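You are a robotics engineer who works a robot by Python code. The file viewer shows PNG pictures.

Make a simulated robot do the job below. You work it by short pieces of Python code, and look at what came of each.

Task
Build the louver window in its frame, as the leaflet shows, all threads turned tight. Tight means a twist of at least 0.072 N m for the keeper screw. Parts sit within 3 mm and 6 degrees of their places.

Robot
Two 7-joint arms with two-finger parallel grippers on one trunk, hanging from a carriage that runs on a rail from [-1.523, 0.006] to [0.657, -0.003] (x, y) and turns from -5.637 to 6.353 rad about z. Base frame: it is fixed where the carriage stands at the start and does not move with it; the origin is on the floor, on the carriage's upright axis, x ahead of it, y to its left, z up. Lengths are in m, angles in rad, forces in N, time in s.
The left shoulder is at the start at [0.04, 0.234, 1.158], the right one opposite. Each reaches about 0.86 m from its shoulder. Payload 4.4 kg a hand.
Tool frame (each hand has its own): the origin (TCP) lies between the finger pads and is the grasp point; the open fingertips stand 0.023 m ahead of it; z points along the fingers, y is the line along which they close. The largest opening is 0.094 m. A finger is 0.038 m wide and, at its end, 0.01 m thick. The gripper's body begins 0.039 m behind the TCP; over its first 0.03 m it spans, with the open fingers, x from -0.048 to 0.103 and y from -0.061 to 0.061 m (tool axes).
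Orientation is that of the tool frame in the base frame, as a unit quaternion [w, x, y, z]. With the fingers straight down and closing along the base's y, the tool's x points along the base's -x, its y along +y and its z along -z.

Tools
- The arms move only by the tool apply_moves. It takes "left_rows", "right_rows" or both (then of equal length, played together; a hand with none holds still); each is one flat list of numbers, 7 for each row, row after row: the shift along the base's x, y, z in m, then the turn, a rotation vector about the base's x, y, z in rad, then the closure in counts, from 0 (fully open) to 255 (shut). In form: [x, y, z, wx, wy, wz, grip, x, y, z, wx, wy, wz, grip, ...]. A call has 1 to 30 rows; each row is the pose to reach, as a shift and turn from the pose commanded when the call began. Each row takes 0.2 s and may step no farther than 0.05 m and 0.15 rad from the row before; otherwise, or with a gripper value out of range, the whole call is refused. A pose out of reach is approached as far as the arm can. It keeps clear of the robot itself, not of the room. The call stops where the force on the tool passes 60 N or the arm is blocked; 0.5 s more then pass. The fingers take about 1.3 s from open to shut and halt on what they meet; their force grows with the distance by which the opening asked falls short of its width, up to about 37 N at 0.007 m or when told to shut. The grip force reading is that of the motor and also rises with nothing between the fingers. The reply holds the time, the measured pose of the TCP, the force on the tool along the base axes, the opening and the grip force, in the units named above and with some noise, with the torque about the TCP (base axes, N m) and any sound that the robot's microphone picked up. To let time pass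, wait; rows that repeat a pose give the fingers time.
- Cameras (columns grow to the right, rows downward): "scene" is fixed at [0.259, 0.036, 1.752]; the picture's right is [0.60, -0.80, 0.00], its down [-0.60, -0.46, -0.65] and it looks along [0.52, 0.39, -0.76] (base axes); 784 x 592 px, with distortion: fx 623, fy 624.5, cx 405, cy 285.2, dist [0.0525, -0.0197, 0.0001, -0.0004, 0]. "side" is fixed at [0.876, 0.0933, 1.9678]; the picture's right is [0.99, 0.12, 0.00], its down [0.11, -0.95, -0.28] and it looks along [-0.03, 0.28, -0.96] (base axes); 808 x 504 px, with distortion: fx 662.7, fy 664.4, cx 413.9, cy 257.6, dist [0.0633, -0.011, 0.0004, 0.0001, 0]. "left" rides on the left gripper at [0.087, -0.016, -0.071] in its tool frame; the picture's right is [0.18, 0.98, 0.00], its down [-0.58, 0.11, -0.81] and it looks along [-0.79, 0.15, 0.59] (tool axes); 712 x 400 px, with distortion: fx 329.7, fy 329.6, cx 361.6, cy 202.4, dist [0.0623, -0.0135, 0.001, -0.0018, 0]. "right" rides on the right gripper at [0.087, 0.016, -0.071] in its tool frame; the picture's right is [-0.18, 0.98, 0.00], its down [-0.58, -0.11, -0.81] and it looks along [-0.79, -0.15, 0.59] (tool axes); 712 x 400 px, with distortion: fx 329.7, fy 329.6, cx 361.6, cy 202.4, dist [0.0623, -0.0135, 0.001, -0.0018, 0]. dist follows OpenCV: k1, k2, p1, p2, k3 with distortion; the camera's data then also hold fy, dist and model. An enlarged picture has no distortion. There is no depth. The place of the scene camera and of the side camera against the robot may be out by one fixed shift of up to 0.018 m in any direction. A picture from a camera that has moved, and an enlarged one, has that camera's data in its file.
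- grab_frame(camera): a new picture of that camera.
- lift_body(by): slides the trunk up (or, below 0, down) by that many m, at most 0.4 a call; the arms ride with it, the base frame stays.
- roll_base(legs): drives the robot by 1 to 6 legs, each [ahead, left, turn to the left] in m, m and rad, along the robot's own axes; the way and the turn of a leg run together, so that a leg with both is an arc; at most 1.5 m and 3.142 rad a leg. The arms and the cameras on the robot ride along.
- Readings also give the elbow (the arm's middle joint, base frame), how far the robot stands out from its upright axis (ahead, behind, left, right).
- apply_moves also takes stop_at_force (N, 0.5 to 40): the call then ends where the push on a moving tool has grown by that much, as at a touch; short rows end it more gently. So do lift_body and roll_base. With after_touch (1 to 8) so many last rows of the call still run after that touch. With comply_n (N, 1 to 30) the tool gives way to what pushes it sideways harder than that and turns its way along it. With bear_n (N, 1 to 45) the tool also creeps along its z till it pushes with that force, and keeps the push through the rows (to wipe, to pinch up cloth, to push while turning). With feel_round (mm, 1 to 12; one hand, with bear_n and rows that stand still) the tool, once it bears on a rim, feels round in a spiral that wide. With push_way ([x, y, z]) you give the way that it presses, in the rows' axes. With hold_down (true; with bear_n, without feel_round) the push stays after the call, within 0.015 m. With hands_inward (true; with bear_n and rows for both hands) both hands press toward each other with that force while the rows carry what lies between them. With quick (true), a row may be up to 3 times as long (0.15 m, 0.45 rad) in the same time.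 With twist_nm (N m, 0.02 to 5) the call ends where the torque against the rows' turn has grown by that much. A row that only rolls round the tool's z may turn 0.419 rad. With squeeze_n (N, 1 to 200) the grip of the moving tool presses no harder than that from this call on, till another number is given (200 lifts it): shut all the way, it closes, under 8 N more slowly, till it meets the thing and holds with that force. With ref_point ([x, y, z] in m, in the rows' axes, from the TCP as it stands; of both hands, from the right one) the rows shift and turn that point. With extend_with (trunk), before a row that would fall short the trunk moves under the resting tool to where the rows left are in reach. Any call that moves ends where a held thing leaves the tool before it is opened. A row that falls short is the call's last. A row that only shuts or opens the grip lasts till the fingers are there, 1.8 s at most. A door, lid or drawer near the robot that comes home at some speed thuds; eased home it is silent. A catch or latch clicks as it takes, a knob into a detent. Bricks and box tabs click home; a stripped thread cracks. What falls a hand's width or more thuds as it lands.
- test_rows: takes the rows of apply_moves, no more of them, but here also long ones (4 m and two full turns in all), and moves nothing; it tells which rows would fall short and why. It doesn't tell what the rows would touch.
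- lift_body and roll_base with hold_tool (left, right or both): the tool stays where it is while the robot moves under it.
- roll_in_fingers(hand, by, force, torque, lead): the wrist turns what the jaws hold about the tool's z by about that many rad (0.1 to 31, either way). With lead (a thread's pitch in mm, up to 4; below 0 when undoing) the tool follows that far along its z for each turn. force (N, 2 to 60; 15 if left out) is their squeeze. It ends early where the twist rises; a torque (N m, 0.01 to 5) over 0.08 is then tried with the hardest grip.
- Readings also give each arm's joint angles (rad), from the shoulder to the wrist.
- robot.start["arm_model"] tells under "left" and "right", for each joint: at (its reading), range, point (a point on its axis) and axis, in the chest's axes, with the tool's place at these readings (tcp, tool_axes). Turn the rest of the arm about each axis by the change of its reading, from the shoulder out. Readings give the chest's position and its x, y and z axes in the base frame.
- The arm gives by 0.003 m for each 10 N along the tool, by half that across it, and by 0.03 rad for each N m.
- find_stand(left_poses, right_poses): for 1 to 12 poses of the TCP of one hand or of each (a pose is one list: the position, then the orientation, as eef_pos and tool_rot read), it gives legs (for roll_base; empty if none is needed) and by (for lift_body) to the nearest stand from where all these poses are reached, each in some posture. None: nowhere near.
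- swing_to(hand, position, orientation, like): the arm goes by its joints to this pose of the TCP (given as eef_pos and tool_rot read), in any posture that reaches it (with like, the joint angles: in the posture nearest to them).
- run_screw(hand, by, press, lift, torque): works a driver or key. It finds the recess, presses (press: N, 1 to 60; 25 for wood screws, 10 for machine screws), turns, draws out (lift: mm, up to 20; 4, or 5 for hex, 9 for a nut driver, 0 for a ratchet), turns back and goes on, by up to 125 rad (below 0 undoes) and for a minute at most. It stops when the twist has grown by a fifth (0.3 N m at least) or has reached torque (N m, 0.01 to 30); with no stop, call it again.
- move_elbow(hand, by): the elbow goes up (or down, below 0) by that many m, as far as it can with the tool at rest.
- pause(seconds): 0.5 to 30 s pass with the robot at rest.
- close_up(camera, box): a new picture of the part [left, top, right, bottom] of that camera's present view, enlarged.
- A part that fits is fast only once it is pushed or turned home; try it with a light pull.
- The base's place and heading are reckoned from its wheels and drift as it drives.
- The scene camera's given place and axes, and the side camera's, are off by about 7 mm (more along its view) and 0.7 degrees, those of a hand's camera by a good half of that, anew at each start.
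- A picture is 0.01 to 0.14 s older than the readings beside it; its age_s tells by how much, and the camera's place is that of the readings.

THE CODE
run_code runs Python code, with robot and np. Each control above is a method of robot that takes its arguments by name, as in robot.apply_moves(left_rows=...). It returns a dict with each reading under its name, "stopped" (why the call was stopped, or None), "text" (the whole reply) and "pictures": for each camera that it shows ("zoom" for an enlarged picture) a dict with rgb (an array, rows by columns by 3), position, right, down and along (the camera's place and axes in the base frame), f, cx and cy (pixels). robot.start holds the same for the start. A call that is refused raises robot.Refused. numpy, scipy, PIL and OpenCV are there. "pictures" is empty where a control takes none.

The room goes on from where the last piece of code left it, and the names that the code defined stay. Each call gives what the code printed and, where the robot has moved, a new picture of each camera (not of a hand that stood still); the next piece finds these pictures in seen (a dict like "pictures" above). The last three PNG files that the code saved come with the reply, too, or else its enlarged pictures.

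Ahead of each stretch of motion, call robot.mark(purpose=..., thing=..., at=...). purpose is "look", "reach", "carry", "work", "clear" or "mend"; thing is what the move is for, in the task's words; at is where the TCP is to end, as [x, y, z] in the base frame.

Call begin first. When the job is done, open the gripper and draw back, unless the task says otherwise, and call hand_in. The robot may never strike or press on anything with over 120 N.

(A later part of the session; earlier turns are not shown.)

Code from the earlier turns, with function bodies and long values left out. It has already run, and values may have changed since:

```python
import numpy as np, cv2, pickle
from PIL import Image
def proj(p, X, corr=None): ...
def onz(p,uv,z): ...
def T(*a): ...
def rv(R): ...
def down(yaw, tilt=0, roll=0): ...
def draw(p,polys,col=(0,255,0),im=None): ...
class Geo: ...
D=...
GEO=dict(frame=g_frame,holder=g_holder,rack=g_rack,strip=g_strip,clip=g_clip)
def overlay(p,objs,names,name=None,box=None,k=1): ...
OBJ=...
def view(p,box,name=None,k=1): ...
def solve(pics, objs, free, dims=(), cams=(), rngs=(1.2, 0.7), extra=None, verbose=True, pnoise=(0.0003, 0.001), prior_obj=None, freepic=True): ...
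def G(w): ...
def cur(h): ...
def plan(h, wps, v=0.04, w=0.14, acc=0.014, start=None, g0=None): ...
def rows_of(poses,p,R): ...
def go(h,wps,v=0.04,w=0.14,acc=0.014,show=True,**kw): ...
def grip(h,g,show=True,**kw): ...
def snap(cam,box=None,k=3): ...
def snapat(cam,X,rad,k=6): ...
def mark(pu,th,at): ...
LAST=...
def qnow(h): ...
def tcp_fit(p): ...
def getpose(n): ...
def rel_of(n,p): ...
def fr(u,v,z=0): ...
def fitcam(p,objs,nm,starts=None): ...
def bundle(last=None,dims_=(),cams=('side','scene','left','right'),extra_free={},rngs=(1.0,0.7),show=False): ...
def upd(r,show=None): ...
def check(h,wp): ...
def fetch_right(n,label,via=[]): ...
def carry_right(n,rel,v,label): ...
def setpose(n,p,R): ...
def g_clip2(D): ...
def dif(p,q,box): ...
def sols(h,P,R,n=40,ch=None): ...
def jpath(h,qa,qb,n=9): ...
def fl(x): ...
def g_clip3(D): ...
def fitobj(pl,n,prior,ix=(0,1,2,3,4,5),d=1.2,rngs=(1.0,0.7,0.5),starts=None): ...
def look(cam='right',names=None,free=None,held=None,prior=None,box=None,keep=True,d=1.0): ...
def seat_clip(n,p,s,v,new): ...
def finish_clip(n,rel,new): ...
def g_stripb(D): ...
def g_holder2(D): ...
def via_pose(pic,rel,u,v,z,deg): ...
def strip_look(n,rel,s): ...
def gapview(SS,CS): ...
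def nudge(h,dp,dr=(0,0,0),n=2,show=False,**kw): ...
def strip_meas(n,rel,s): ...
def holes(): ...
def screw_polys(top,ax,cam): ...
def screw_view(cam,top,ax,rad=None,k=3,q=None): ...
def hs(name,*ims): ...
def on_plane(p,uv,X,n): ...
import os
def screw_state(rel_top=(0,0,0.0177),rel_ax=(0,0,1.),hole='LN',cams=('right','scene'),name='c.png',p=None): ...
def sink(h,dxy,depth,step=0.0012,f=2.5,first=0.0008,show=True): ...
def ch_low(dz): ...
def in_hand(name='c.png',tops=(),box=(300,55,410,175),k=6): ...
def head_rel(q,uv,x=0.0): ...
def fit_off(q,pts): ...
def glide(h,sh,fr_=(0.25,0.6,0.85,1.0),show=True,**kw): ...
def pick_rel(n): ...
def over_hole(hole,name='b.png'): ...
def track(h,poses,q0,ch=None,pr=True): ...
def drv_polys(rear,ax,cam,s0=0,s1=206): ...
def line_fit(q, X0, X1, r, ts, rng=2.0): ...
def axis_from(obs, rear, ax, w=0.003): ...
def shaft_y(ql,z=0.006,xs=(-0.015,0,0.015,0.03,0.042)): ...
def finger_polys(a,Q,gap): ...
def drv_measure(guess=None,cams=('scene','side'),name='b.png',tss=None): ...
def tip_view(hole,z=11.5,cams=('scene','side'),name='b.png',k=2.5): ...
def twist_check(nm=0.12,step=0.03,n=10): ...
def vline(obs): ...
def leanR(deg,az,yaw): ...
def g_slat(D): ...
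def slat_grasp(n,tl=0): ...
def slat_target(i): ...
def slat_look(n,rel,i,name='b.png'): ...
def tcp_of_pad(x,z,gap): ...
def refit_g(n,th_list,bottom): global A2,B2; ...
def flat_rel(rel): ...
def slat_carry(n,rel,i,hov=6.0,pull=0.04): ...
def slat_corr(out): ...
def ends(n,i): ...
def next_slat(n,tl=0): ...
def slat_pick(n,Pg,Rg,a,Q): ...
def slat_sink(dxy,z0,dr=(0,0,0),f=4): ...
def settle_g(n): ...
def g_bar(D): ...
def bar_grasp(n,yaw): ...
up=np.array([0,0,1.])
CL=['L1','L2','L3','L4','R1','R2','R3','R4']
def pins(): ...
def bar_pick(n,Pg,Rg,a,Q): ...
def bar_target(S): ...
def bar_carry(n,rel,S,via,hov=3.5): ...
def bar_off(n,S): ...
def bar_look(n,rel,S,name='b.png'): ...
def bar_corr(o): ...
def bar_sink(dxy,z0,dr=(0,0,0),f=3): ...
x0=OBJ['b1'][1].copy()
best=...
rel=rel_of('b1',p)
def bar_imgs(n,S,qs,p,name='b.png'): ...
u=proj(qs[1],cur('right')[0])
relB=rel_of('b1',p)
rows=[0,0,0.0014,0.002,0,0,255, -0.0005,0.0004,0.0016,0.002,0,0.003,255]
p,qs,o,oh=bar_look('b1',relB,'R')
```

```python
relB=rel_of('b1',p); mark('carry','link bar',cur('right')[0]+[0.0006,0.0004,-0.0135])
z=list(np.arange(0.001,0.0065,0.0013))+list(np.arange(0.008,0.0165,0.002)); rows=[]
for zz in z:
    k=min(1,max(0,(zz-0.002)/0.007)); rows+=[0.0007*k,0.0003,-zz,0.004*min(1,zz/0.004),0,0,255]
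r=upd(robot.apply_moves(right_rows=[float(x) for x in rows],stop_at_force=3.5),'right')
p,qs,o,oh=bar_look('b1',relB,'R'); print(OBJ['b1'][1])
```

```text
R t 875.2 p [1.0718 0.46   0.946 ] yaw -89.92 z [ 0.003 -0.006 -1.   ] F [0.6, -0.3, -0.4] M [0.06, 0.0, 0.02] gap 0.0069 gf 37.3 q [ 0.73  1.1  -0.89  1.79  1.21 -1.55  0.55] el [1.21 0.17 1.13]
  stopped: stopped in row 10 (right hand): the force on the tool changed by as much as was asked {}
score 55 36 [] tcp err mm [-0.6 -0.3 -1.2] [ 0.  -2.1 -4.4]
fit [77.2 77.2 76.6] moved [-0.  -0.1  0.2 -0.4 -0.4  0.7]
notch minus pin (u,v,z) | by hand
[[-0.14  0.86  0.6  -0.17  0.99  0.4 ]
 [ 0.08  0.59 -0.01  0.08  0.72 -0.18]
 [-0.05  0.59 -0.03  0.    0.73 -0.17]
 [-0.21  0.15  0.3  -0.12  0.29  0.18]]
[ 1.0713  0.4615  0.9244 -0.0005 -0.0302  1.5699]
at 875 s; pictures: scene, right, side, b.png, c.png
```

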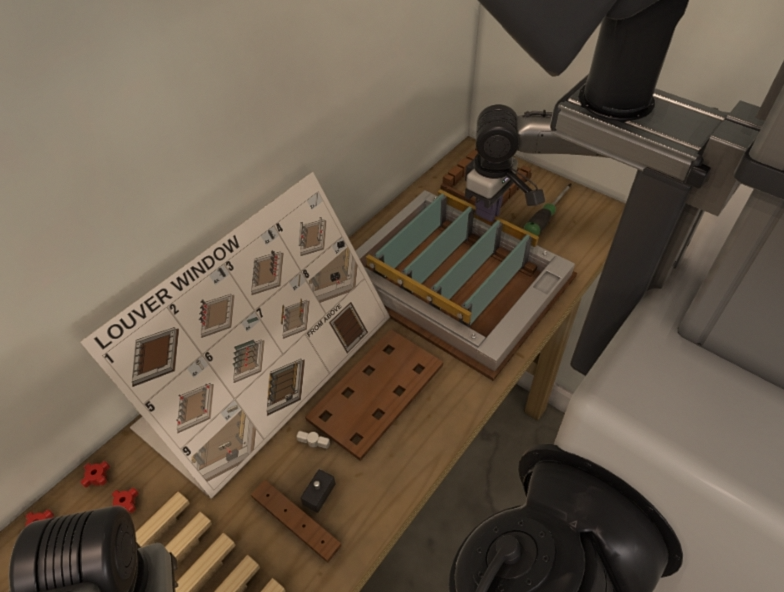

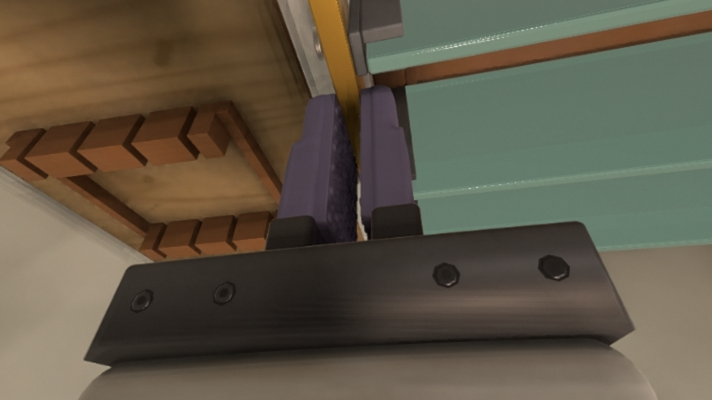

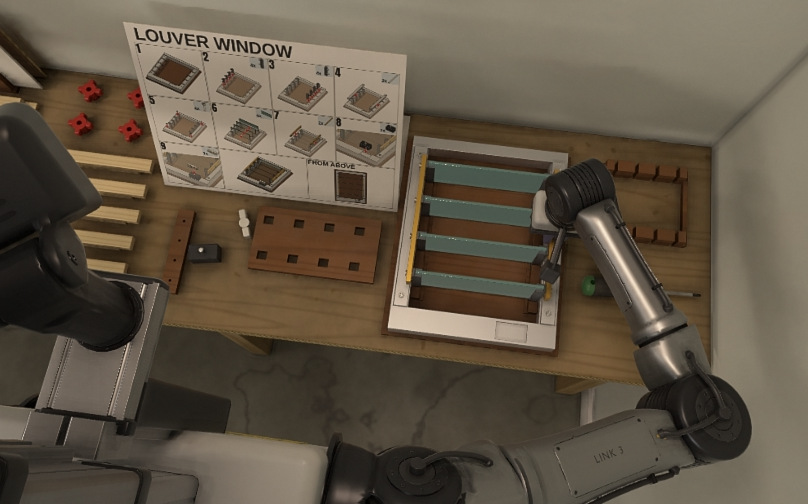

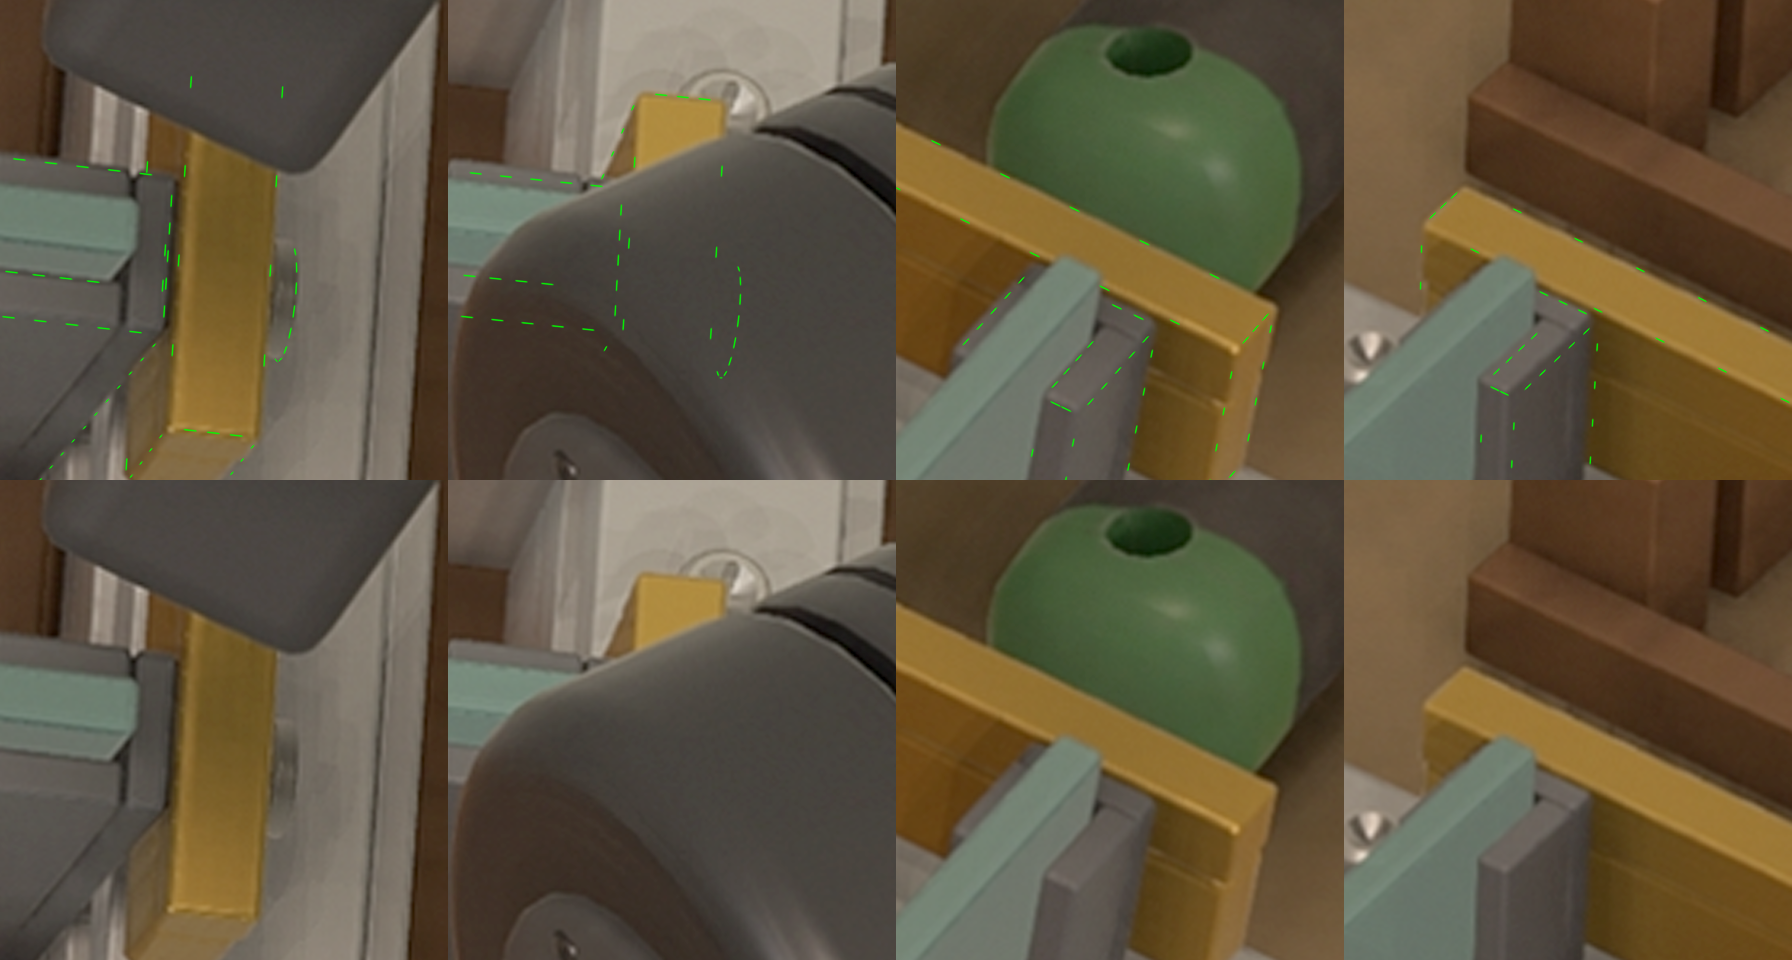

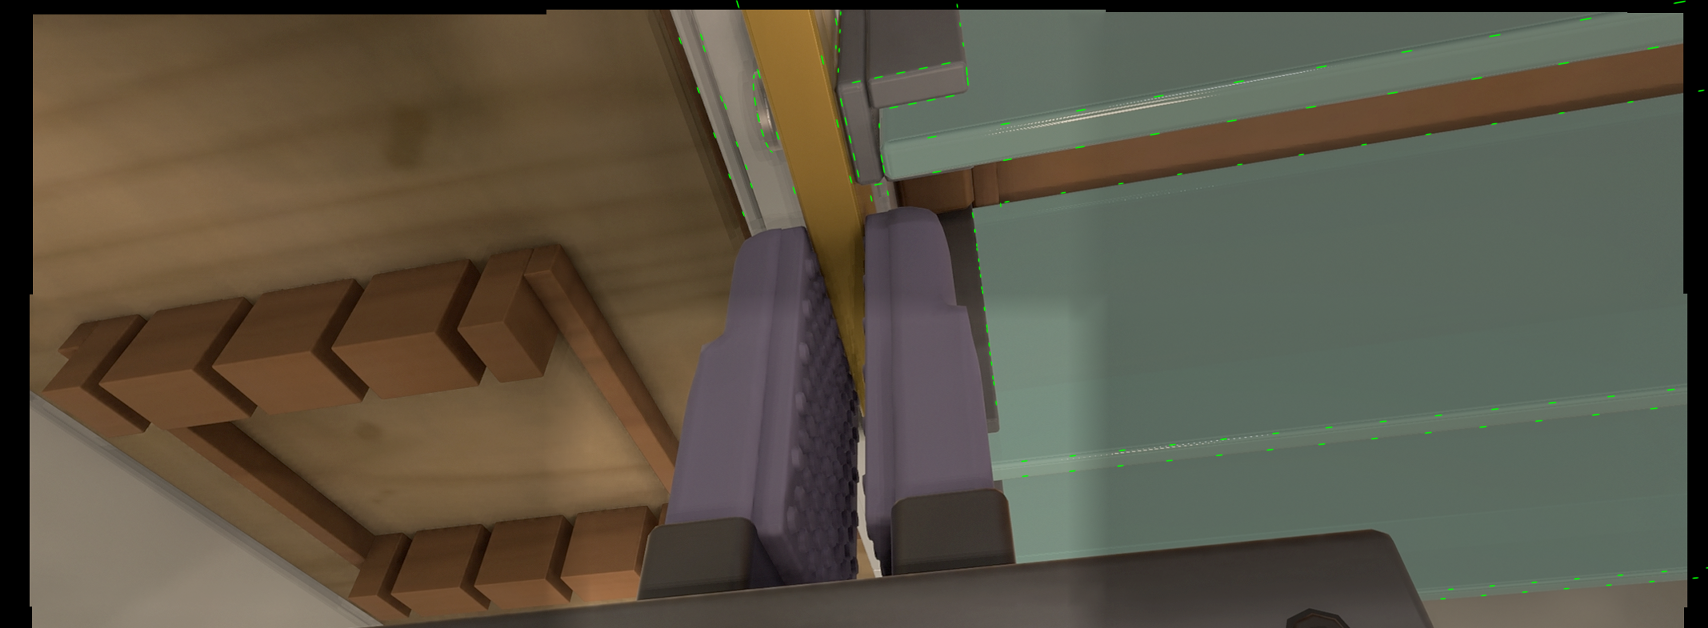

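```python
pts=np.array([[x,y,z] for x in(0.41,0.6) for y in(0.34,0.48) for z in(0.84,0.885)])
KA=snapat('side',pts,4); KB=snapat('scene',pts,4)
l9=snap('side',[158,136,232,192],6); l9b=snap('scene',[185,400,262,480],6)
ims=[]
for q in(KA,KB):
    for X in((0.488,0.373,0.862),(0.5445,0.437,0.85)):
        u=proj(q,np.array(X)); ims.append(view(q,[u[0]-135,u[1]-135,u[0]+135,u[1]+135],None,3.5)['rgb'])
Image.fromarray(np.vstack([np.hstack(ims[:2]),np.hstack(ims[2:])])).save('a.png')
def big(q,k): return np.array(Image.fromarray(q['rgb']).resize((int(q['rgb'].shape[1]*k),int(q['rgb'].shape[0]*k)),Image.LANCZOS))
hs('b.png',big(l9,2.2),big(l9b,2))
```

```text
Traceback (most recent call last):
  File "code190", line 8, in <module>
    Image.fromarray(np.vstack([np.hstack(ims[:2]),np.hstack(ims[2:])])).save('a.png')
                               ~~~~~~~~~^^^^^^^^^
ValueError: all the input array dimensions except for the concatenation axis must match exactly, but along dimension 0, the array at index 0 has size 944 and the array at index 1 has size 945
at 875 s; pictures: 2408_zoom.png, 2409_zoom.png, 2410_zoom.png
```

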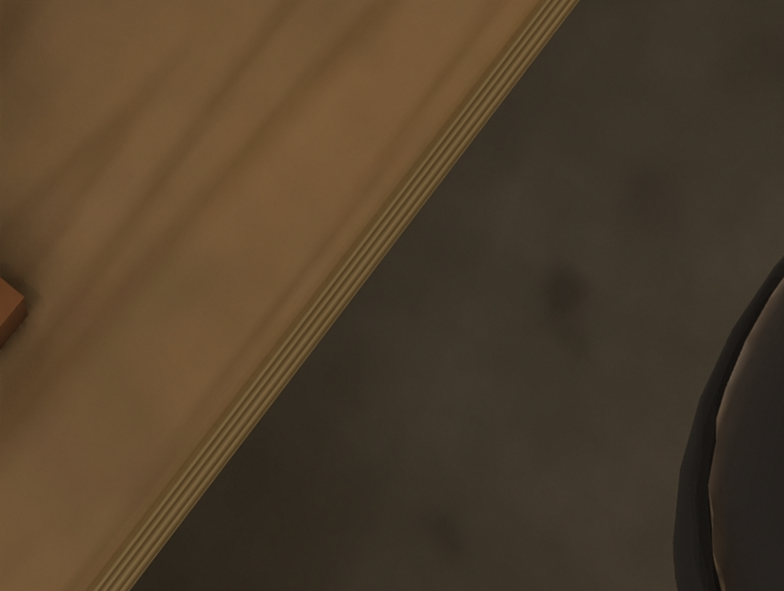

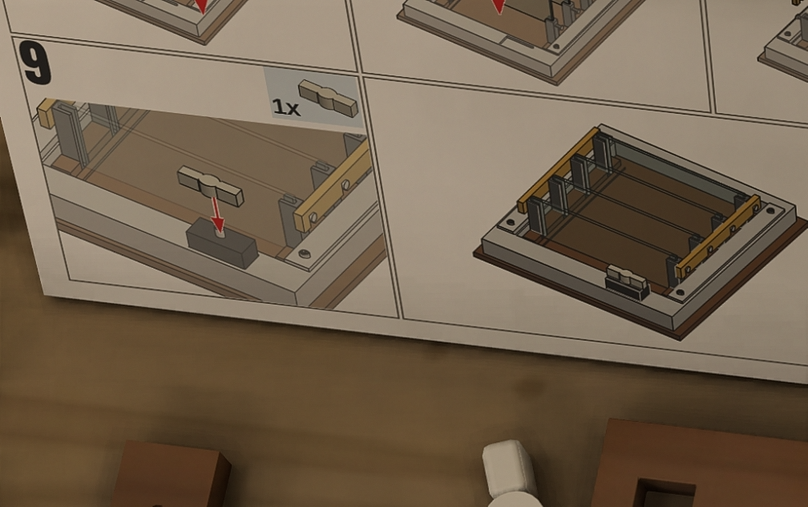

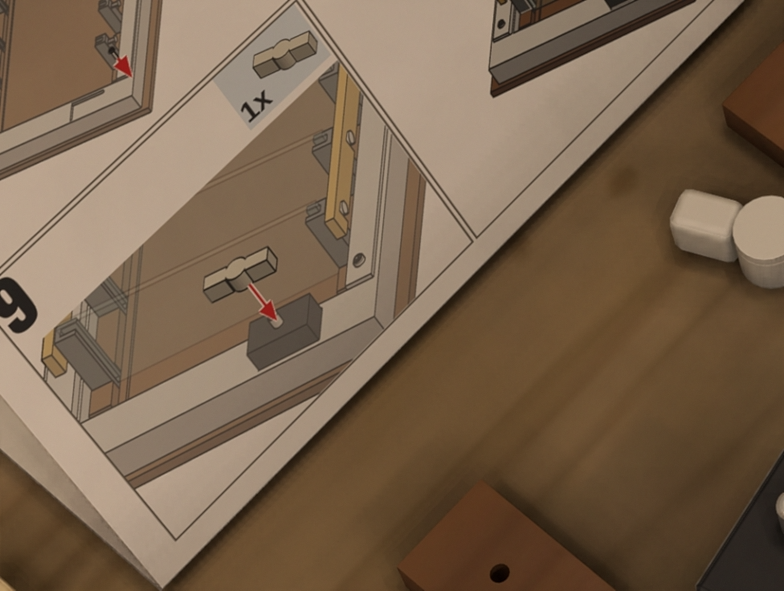

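```python
ims=[m[:940,:940] for m in ims]
Image.fromarray(np.vstack([np.hstack(ims[:2]),np.hstack(ims[2:])])).save('a.png')
```

```text
at 875 s; pictures: a.png
```

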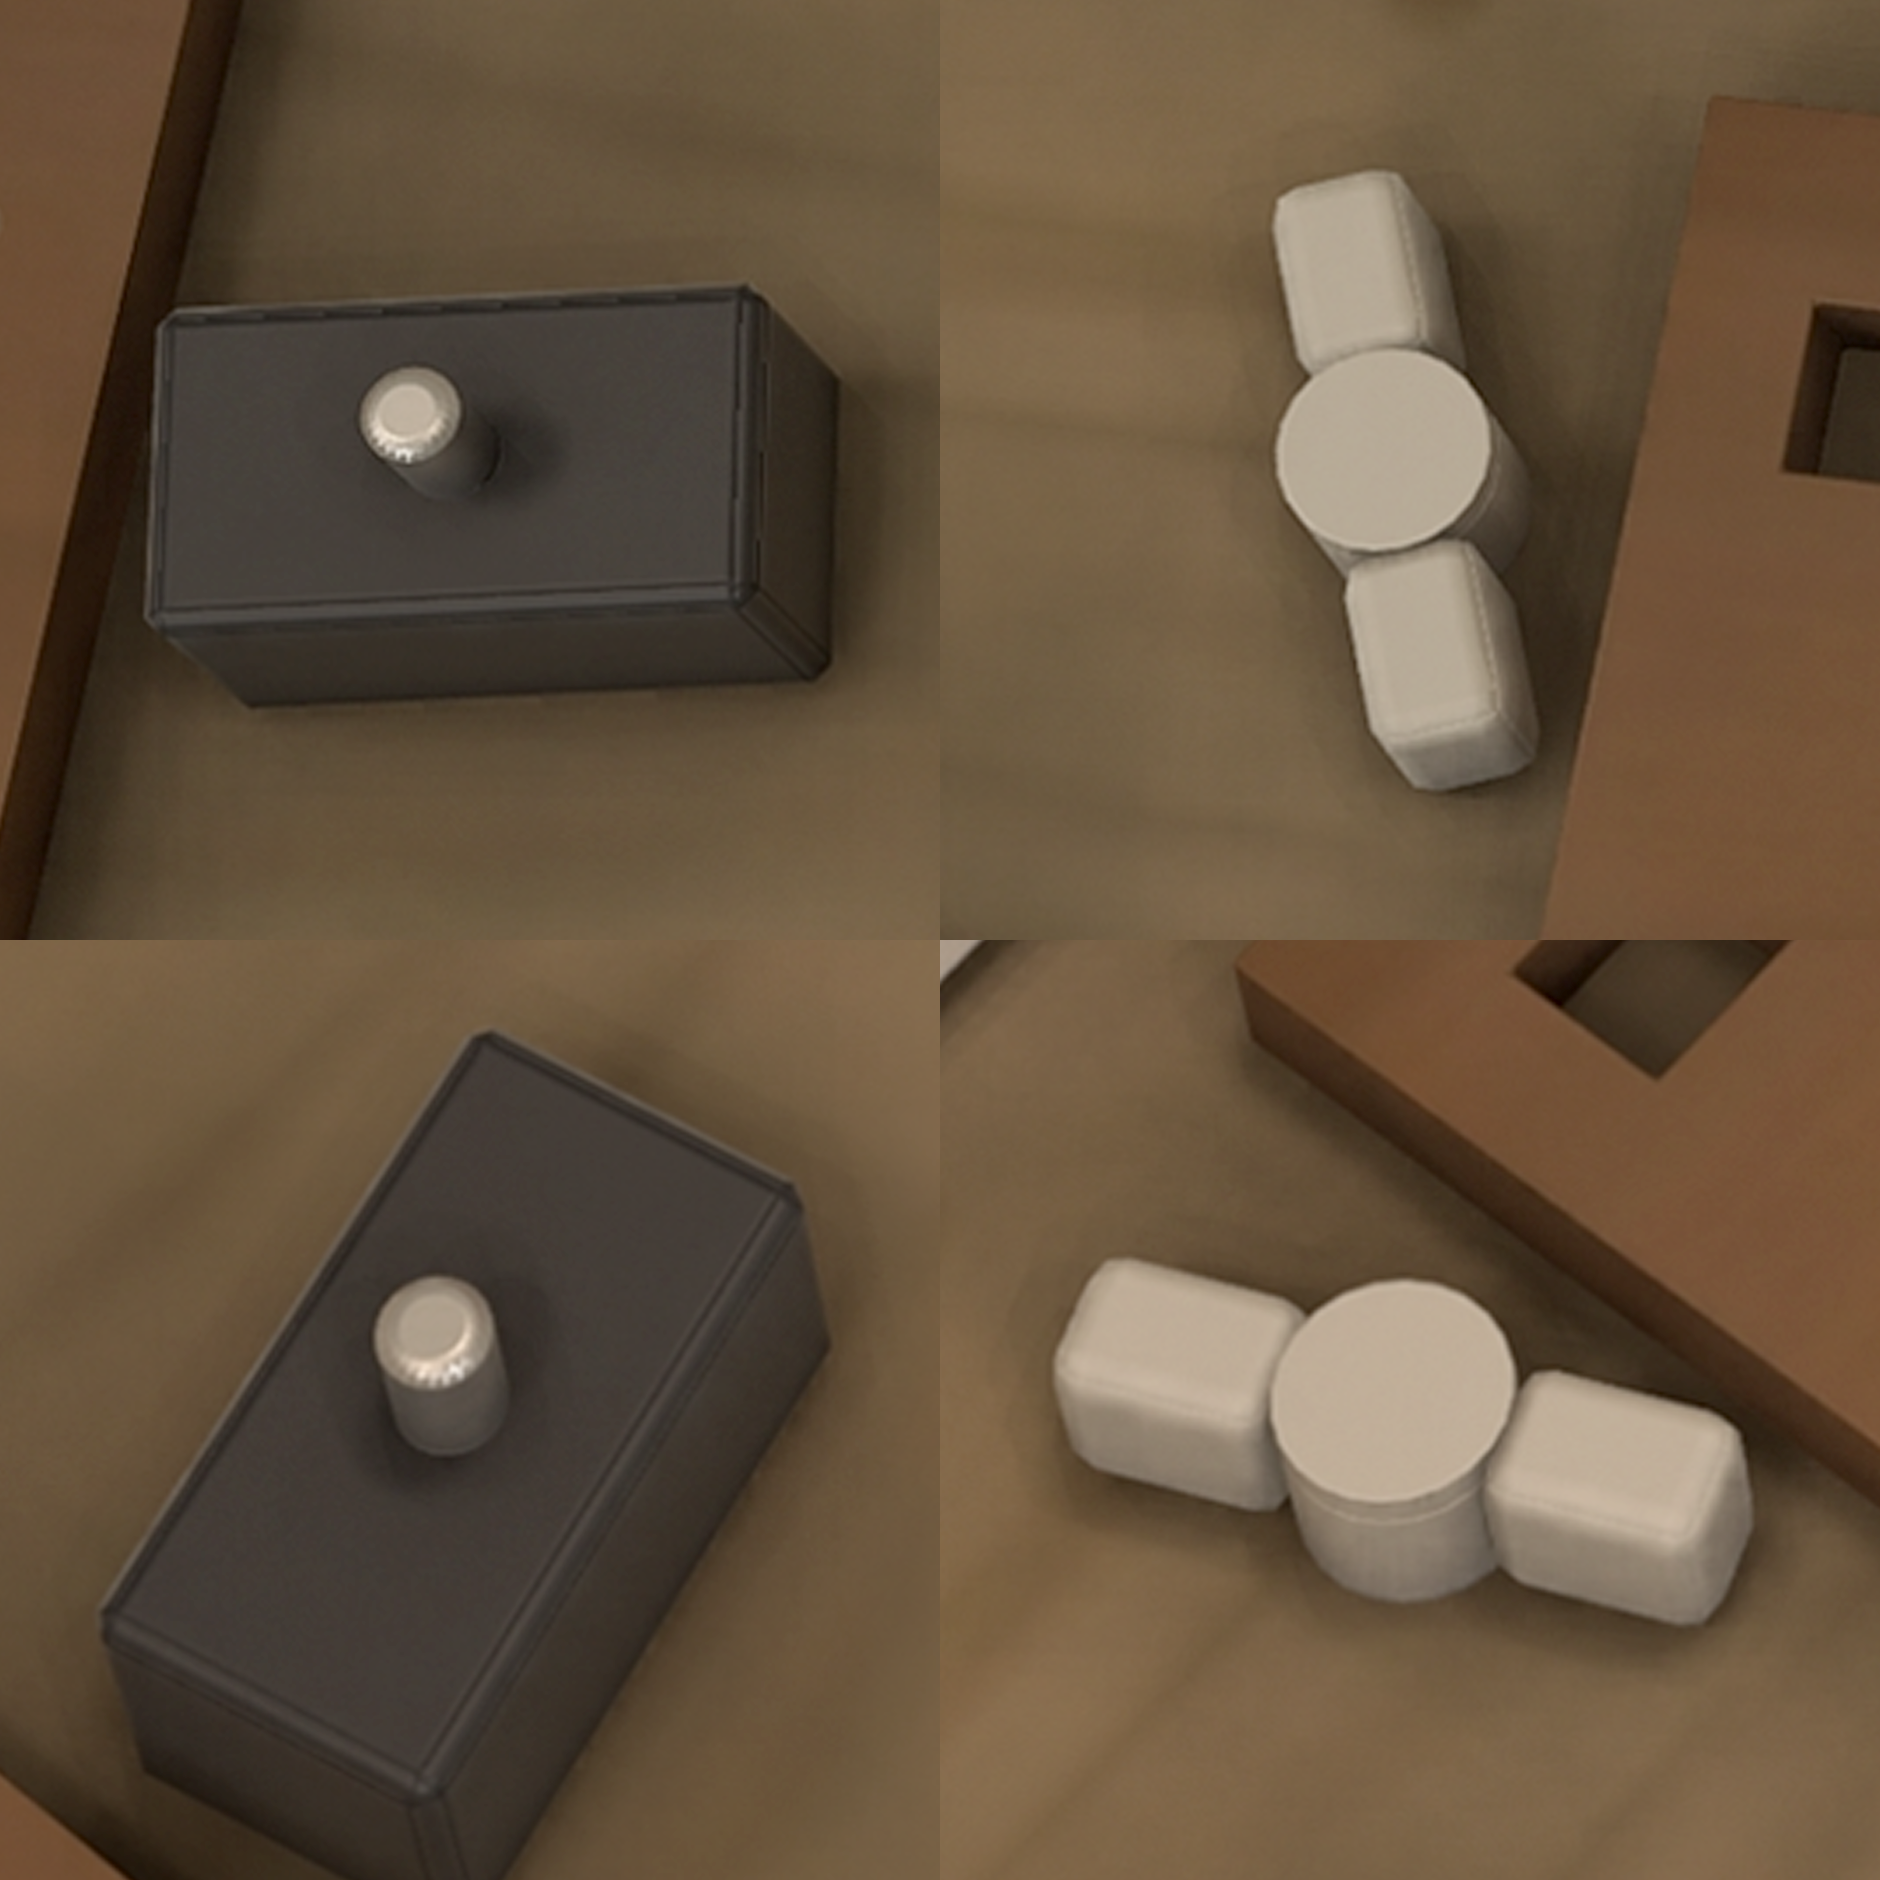

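```python
def loc(q,X,uv):
    u=proj(q,np.array(X)); return (u[0]-135+uv[0]/3.5,u[1]-135+uv[1]/3.5)
Xb=(0.488,0.373,0.862); Xh=(0.5445,0.437,0.85)
sp=T(KA,loc(KA,Xb,(409,411)),KB,loc(KB,Xb,(433,388))); hb=T(KA,loc(KA,Xh,(444,449)),KB,loc(KB,Xh,(453,450)))
print(sp,hb)
for nm,a_,b_ in(('NE',(742,297),(491,104)),('SE',(738,586),(783,255)),('SW',(163,606),(422,833)),('NW',(173,324),(121,670))):
    print(nm,T(KA,loc(KA,Xb,a_),KB,loc(KB,Xb,b_)))
D.update(ol=25.0,ow=14.0,oh=26.0,osr=4.2,osh=12.0,wr=9.0,wh=16.0,wl=28.0,ww=5.6,wt=1.5,wb=14.5)
_go={}
def g_op(D):
    k=tuple(D[x] for x in('ol','ow','oh','osr','osh'))
    if k not in _go:
        l,w,h,r,sh=k; g=Geo(); b=0.35
        for s in(-1,1):
            g.seg((-l,s*(w-b),-b),(l,s*(w-b),-b),10,.08); g.seg((s*(l-b),-w,-b),(s*(l-b),w,-b),6,.12)
            g.seg((-l,s*(w-b),-h+b),(l,s*(w-b),-h+b),10,.08); g.seg((s*(l-b),-w,-h+b),(s*(l-b),w,-h+b),6,.12)
            for e in(-1,1): g.seg((e*(l-b),s*(w-b),0),(e*(l-b),s*(w-b),-h),5,.15)
        g.circ((0,0,sh-1.3),r,18); g.circ((0,0,sh),r-1.7,12)
        g.box(-l+b,l-b,-w+b,w-b,-h+b,-b)
        if len(_go)>50: _go.clear()
        _go[k]=g.out()
    return _go[k]
_gw={}
def g_wing(D):
    k=tuple(D[x] for x in('wr','wh','wl','ww','wt','wb'))
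    if k not in _gw:
        r,h,l,w,t,b=k; g=Geo()
        g.circ((0,0,0),r,28); g.circ((0,0,-h),r,20)
        for e in(-1,1):
            for s in(-1,1):
                g.seg((e*11,s*w,-t),(e*(l-1),s*w,-t),5,.1); g.seg((e*11,s*w,-b),(e*(l-1),s*w,-b),5,.1); g.seg((e*l,s*w,-t),(e*l,s*w,-b),3,.25)
            g.seg((e*l,-w,-t),(e*l,w,-t),3,.25); g.seg((e*l,-w,-b),(e*l,w,-b),3,.25)
        g.box(-l,l,-w,w,-b,-t); q=r*0.92; q2=r*0.38; g.box(-q,q,-q2,q2,-h,-0.1); g.box(-q2,q2,-q,q,-h,-0.1); g.box(-r*.7,r*.7,-r*.7,r*.7,-h,-0.1)
        if len(_gw)>50: _gw.clear()
        _gw[k]=g.out()
    return _gw[k]
GEO['op']=g_op; GEO['wing']=g_wing
```

```text
(array([0.487 , 0.3737, 0.8767]), array([0., 0.])) (array([0.5433, 0.4371, 0.8552]), array([0., 0.]))
NE (array([0.508 , 0.3895, 0.8648]), array([0.0003, 0.0003]))
SE (array([0.5124, 0.3656, 0.8641]), array([0., 0.]))
SW (array([0.4663, 0.3577, 0.8649]), array([0.0003, 0.0003]))
NW (array([0.4621, 0.3815, 0.8654]), array([0.0001, 0.0001]))
at 875 s; pictures: none, as the robot has not moved
```

```python
OBJ['op']=['op',np.array([0.4872,0.3736,0.8648,0,0,np.arctan2(0.0080,0.0460)])]
w1=onz(KB,loc(KB,Xh,(150,372)),0.8537); w2=onz(KB,loc(KB,Xh,(775,535)),0.8537); print(w1,w2)
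OBJ['wg']=['wing',np.array([0.5433,0.4371,0.8552,0,0,np.arctan2(w2[1]-w1[1],w2[0]-w1[0])])]
for q in(KA,KB): q['there']={'op','wg'}
for n in('op','wg'): print(np.round(fitobj([KA,KB],n,[0.001,0.001,0.001,0.002,0.002,0.03],(0,1,2,5),d=0.6)[:3],1),OBJ[n][1])
r=solve([(q,['op','wg']) for q in (KA,KB)],OBJ,{'op':(0,1,2,5),'wg':(0,1,2,5)},dims=('ol','ow','oh','osr','osh','wr','wh','wl','ww','wt','wb'),freepic=False,rngs=(0.9,0.6))
print({k:round(float(D[k]),2) for k in D if k[0] in 'ow'},OBJ['op'][1],OBJ['wg'][1],np.degrees(OBJ['op'][1][5]),np.degrees(OBJ['wg'][1][5]))
def ovs(qs,ns,name,r=135,k=3.4,cen=None):
    rows=[]
    for q in qs:
        row=[]
        for n in ns:
            u=np.round(proj(q,getpose(n)[0]-[0,0,0.005])); overlay(q,OBJ,ns,'t.png',[u[0]-r,u[1]-r,u[0]+r,u[1]+r],k); row.append(np.array(Image.open('t.png'))[:int(2*r*k)-2,:int(2*r*k)-2])
        rows.append(np.hstack(row))
    os.remove('t.png'); Image.fromarray(np.vstack(rows) if len(ns)>1 else np.hstack(rows)).save(name)
ovs([KA,KB],['op','wg'],'a.png')
```

```text
[0.5348 0.4601 0.8537] [0.5531 0.4141 0.8537]
[87.  86.8 86.5] [0.487  0.3735 0.8657 0.     0.     0.17  ]
[109.1 108.9 108.9] [ 0.5432  0.4371  0.8553  0.      0.     -1.1969]
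fit [('side', 167, 0.53), ('scene', 170, 0.27)]
{'ol': 24.64, 'ow': 13.6, 'oh': 26.75, 'osr': 4.0, 'osh': 12.37, 'wr': 8.95, 'wh': 15.71, 'wl': 27.54, 'ww': 5.63, 'wt': 1.82, 'wb': 14.11} [0.4869 0.3736 0.8652 0.     0.     0.1731] [ 0.5432  0.437   0.8554  0.      0.     -1.1968] 9.917285025364391 -68.57015457421635
at 875 s; pictures: a.png
```

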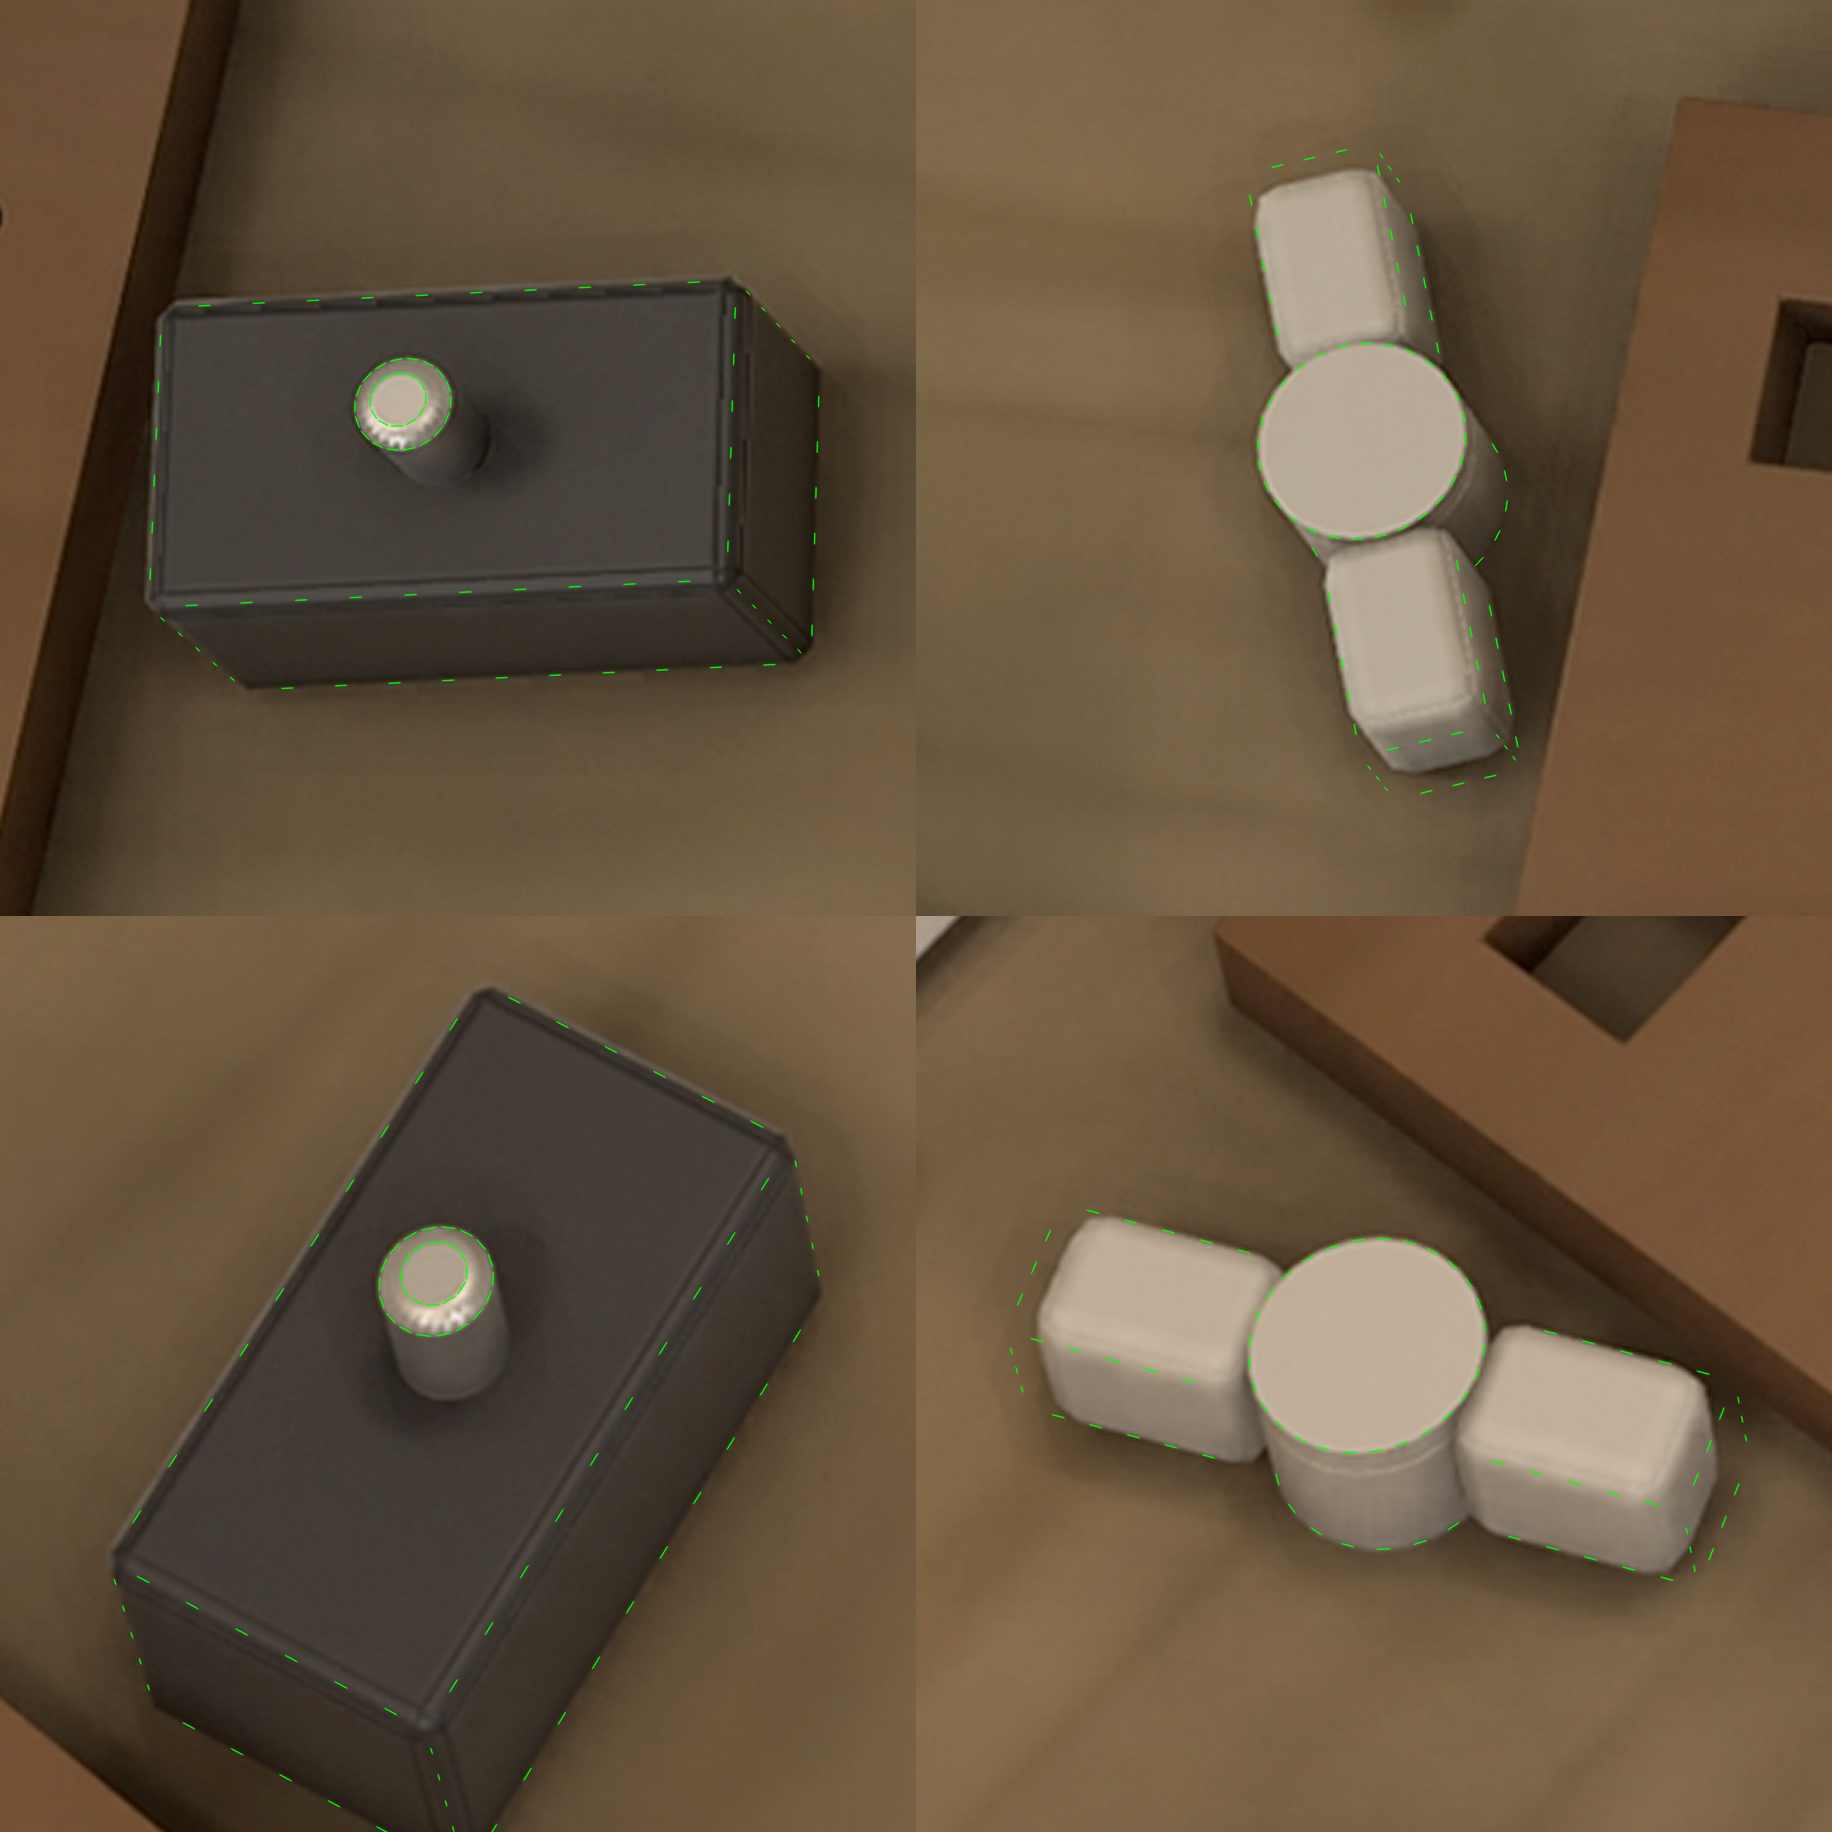

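```python
D['wl']=25.4
r=solve([(q,['op','wg']) for q in (KA,KB)],OBJ,{'wg':(0,1,2,5)},dims=('wl','ww','wt','wb'),freepic=False,rngs=(0.9,0.6))
print({k:round(float(D[k]),2) for k in D if k[0]=='w'},OBJ['wg'][1])
hc,hR=getpose('holder'); HC=np.array([hc+hR@np.array([sx*D['hx'],sy*D['hy'],0])*1e-3 for sx,sy in((-1,-1),(-1,1),(1,1),(1,-1))]); print(HC)
c,R=getpose('wg'); print('holder corners in handle frame',((HC-c)@R*1e3).round(1))
e1,e2=((HC-c)@R*1e3)[:2]
for s in(-30,-20,-10,0,10,20,30,40): print(s,round(e1[1]+(s-e1[0])/(e2[0]-e1[0])*(e2[1]-e1[1]),1))
print('leaflet bottom',onz(KA,proj(KA,np.array([0.54,0.49,0.84])),0.84))
q=snapat('side',np.array([[x,y,0.84] for x in(0.46,0.62) for y in(0.36,0.53)]),4)
im=draw(q,[np.array([[x,y,0.84] for x in(0.46,0.62)]) for y in(0.48,0.49,0.50)]+[np.vstack([HC,HC[:1]])]); 
Image.fromarray(im if isinstance(im,np.ndarray) else im['rgb']).save('a.png')
Po=getpose('op')[0]+[0,0,0.004]; Ro=down(np.degrees(OBJ['op'][1][5])); p0,R0=cur('right')
PK=fr(65,-165.25,26); c=getpose('wg')[0]
poses=[(np.r_[p0[:2],0.976],R0),(np.array([0.8,0.40,0.976]),down(-40)),(Po+0.08*up,Ro),(Po,Ro),(Po+0.08*up,Ro),(np.array([0.8,0.32,0.96]),down(0)),(PK+0.03*up,down(0)),(PK,down(0)),(PK+0.05*up,down(0)),(np.array([0.8,0.36,0.96]),down(-30)),(c+0.06*up,down(-68.6)),(c+0.009*up,down(-68.6)),(c+0.009*up,down(21.4))]
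track('right',poses,qnow('right'))
print(robot.test_rows(right_rows=rows_of([(a,b,0) for a,b in poses],p0,R0))['text'])
```

```text
fit [('side', 174, 0.5), ('scene', 175, 0.28)]
{'wr': 8.95, 'wh': 15.71, 'wl': 25.6, 'ww': 5.64, 'wt': 1.81, 'wb': 14.05} [ 0.5432  0.437   0.8554  0.      0.     -1.1973]
[[0.5629 0.3582 0.8509]
 [0.5635 0.4731 0.8509]
 [0.7833 0.4721 0.8509]
 [0.7828 0.3572 0.8509]]
holder corners in handle frame [[ 80.6 -10.4  -4.5]
 [-26.2  32.   -4.5]
 [ 55.  236.3  -4.5]
 [161.7 193.9  -4.5]]
-30 33.5
-20 29.5
-10 25.6
0 21.6
10 17.6
20 13.6
30 9.7
40 5.7
leaflet bottom [0.54 0.49 0.84]
r [1.072 0.46  0.976] [ 0.81  1.13 -0.93  1.82  1.27 -1.58  0.56] m 0.42 e 0.000 el [1.22 0.17 1.14]
r [0.8   0.4   0.976] [ 1.05  0.69 -1.32  2.13  1.18 -1.7   0.47] m 0.31 e 0.000 el [1.11 0.3  1.11]
r [0.487 0.374 0.949] [ 1.18 -0.14 -1.59  1.54  1.18 -1.59 -0.09] m 0.27 e 0.001 el [0.81 0.37 1.12]
r [0.487 0.374 0.869] [ 1.08 -0.15 -1.69  1.42  1.1  -1.46 -0.14] m 0.25 e 0.000 el [0.81 0.35 1.08]
r [0.487 0.374 0.949] [ 1.23 -0.14 -1.64  1.54  1.23 -1.54 -0.07] m 0.26 e 0.000 el [0.81 0.38 1.13]
r [0.8  0.32 0.96] [ 1.26  0.74 -1.71  2.35  1.16 -1.49  0.05] m 0.16 e 0.001 el [1.12 0.31 1.16]
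r [1.023 0.296 0.937] [ 1.19  1.43 -1.73  2.34  1.14 -1.23 -0.6 ] m 0.18 e 0.001 el [1.26 0.1  1.22]
r [1.023 0.296 0.907] [ 1.11  1.39 -1.74  2.29  1.07 -1.18 -0.59] m 0.23 e 0.000 el [1.25 0.11 1.21]
r [1.023 0.296 0.957] [ 1.18  1.45 -1.66  2.37  1.19 -1.28 -0.61] m 0.15 e 0.000 el [1.26 0.09 1.22]
r [0.8  0.36 0.96] [ 1.21  0.73 -1.6   2.24  1.19 -1.52  0.45] m 0.28 e 0.001 el [1.12 0.31 1.15]
r [0.543 0.437 0.915] [ 1.16 -0.   -1.58  1.47  1.16 -1.52  1.09] m 0.40 e 0.001 el [0.86 0.38 1.1 ]
r [0.543 0.437 0.864] [ 1.1  -0.02 -1.64  1.38  1.12 -1.43  1.06] m 0.38 e 0.000 el [0.86 0.37 1.08]
r [0.543 0.437 0.864] [ 1.2  -0.03 -1.77  1.39  1.23 -1.33 -0.47] m 0.37 e 0.001 el [0.85 0.38 1.11]
every row is in reach
at 875 s; pictures: scene, side, a.png
```

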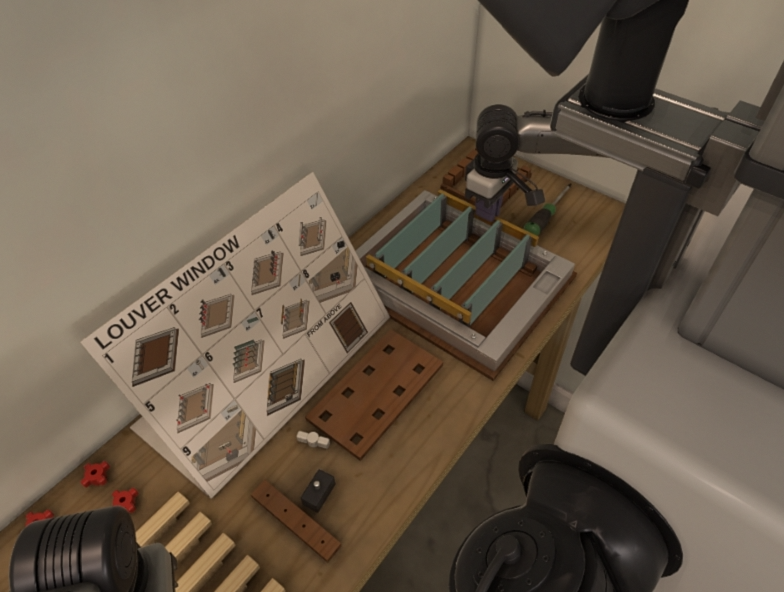

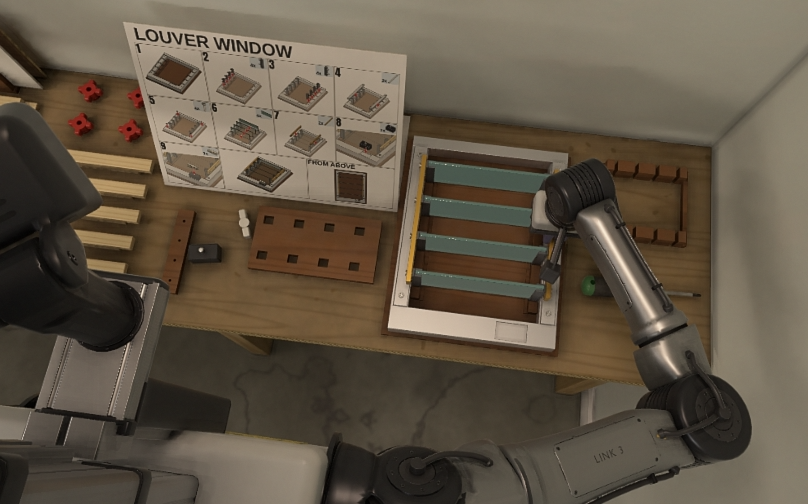

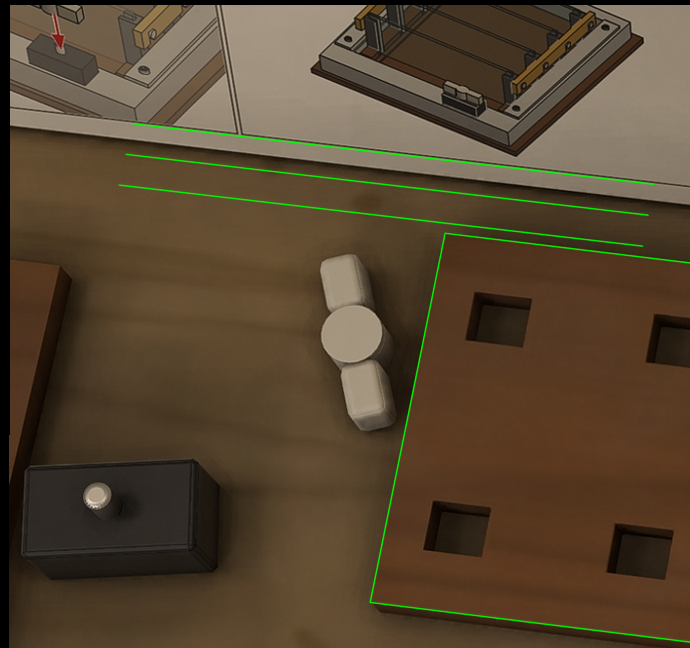

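```python
p0,R0=cur('right'); Hh=Po+[0,0,0.036]
wp=[(np.r_[p0[:2],0.978],None,None,0.014,0.02),(np.array([0.8,0.40,0.976]),down(-35),G(0.042),0.05),(np.r_[Hh[:2]+[0.04,0.002],0.945],Ro,G(0.042),0.035),(Hh+[0,0,0.012],Ro,G(0.042),0.01),(Hh,Ro,G(0.042),0,0.012)]
ps=plan('right',wp); print(np.array([a for a,b,g in ps]).round(3)[::2])
check('right',wp)
mark('clear','link bar',wp[0][0]); grip('right',G(0.02),show=False)
mark('reach','operator block',Po); go('right',wp)
p=look('right'); a,Q=tcp_fit(p); print('to go',((Po-a)*1e3).round(1),(rv(Ro@Q.T)*1e3).round(1))
overlay(p,OBJ,p['names'],'c.png',None,0.8)
```

```text
[[1.072 0.46  0.956]
 [1.047 0.455 0.978]
 [0.973 0.438 0.977]
 [0.898 0.422 0.977]
 [0.822 0.405 0.976]
 [0.745 0.395 0.97 ]
 [0.669 0.388 0.961]
 [0.594 0.382 0.953]
 [0.52  0.375 0.938]
 [0.487 0.374 0.914]]
R t 880.3 p [0.4861 0.3729 0.9051] yaw 9.98 z [-0.002 -0.    -1.   ] F [0.0, 0.3, -0.3] M [0.01, 0.0, -0.01] gap 0.0417 gf 0.1 q [ 1.03 -0.14 -1.55  1.48  1.03 -1.61 -0.17] el [0.81 0.35 1.07]
score 44 12 [] tcp err mm [-0.4  0.7 -0.9] [ 0.2 -1.2  0.6]
to go [  1.2  -0.  -35. ] [-0.  -0.8 -1.8]
at 880 s; pictures: scene, right, side, c.png
```

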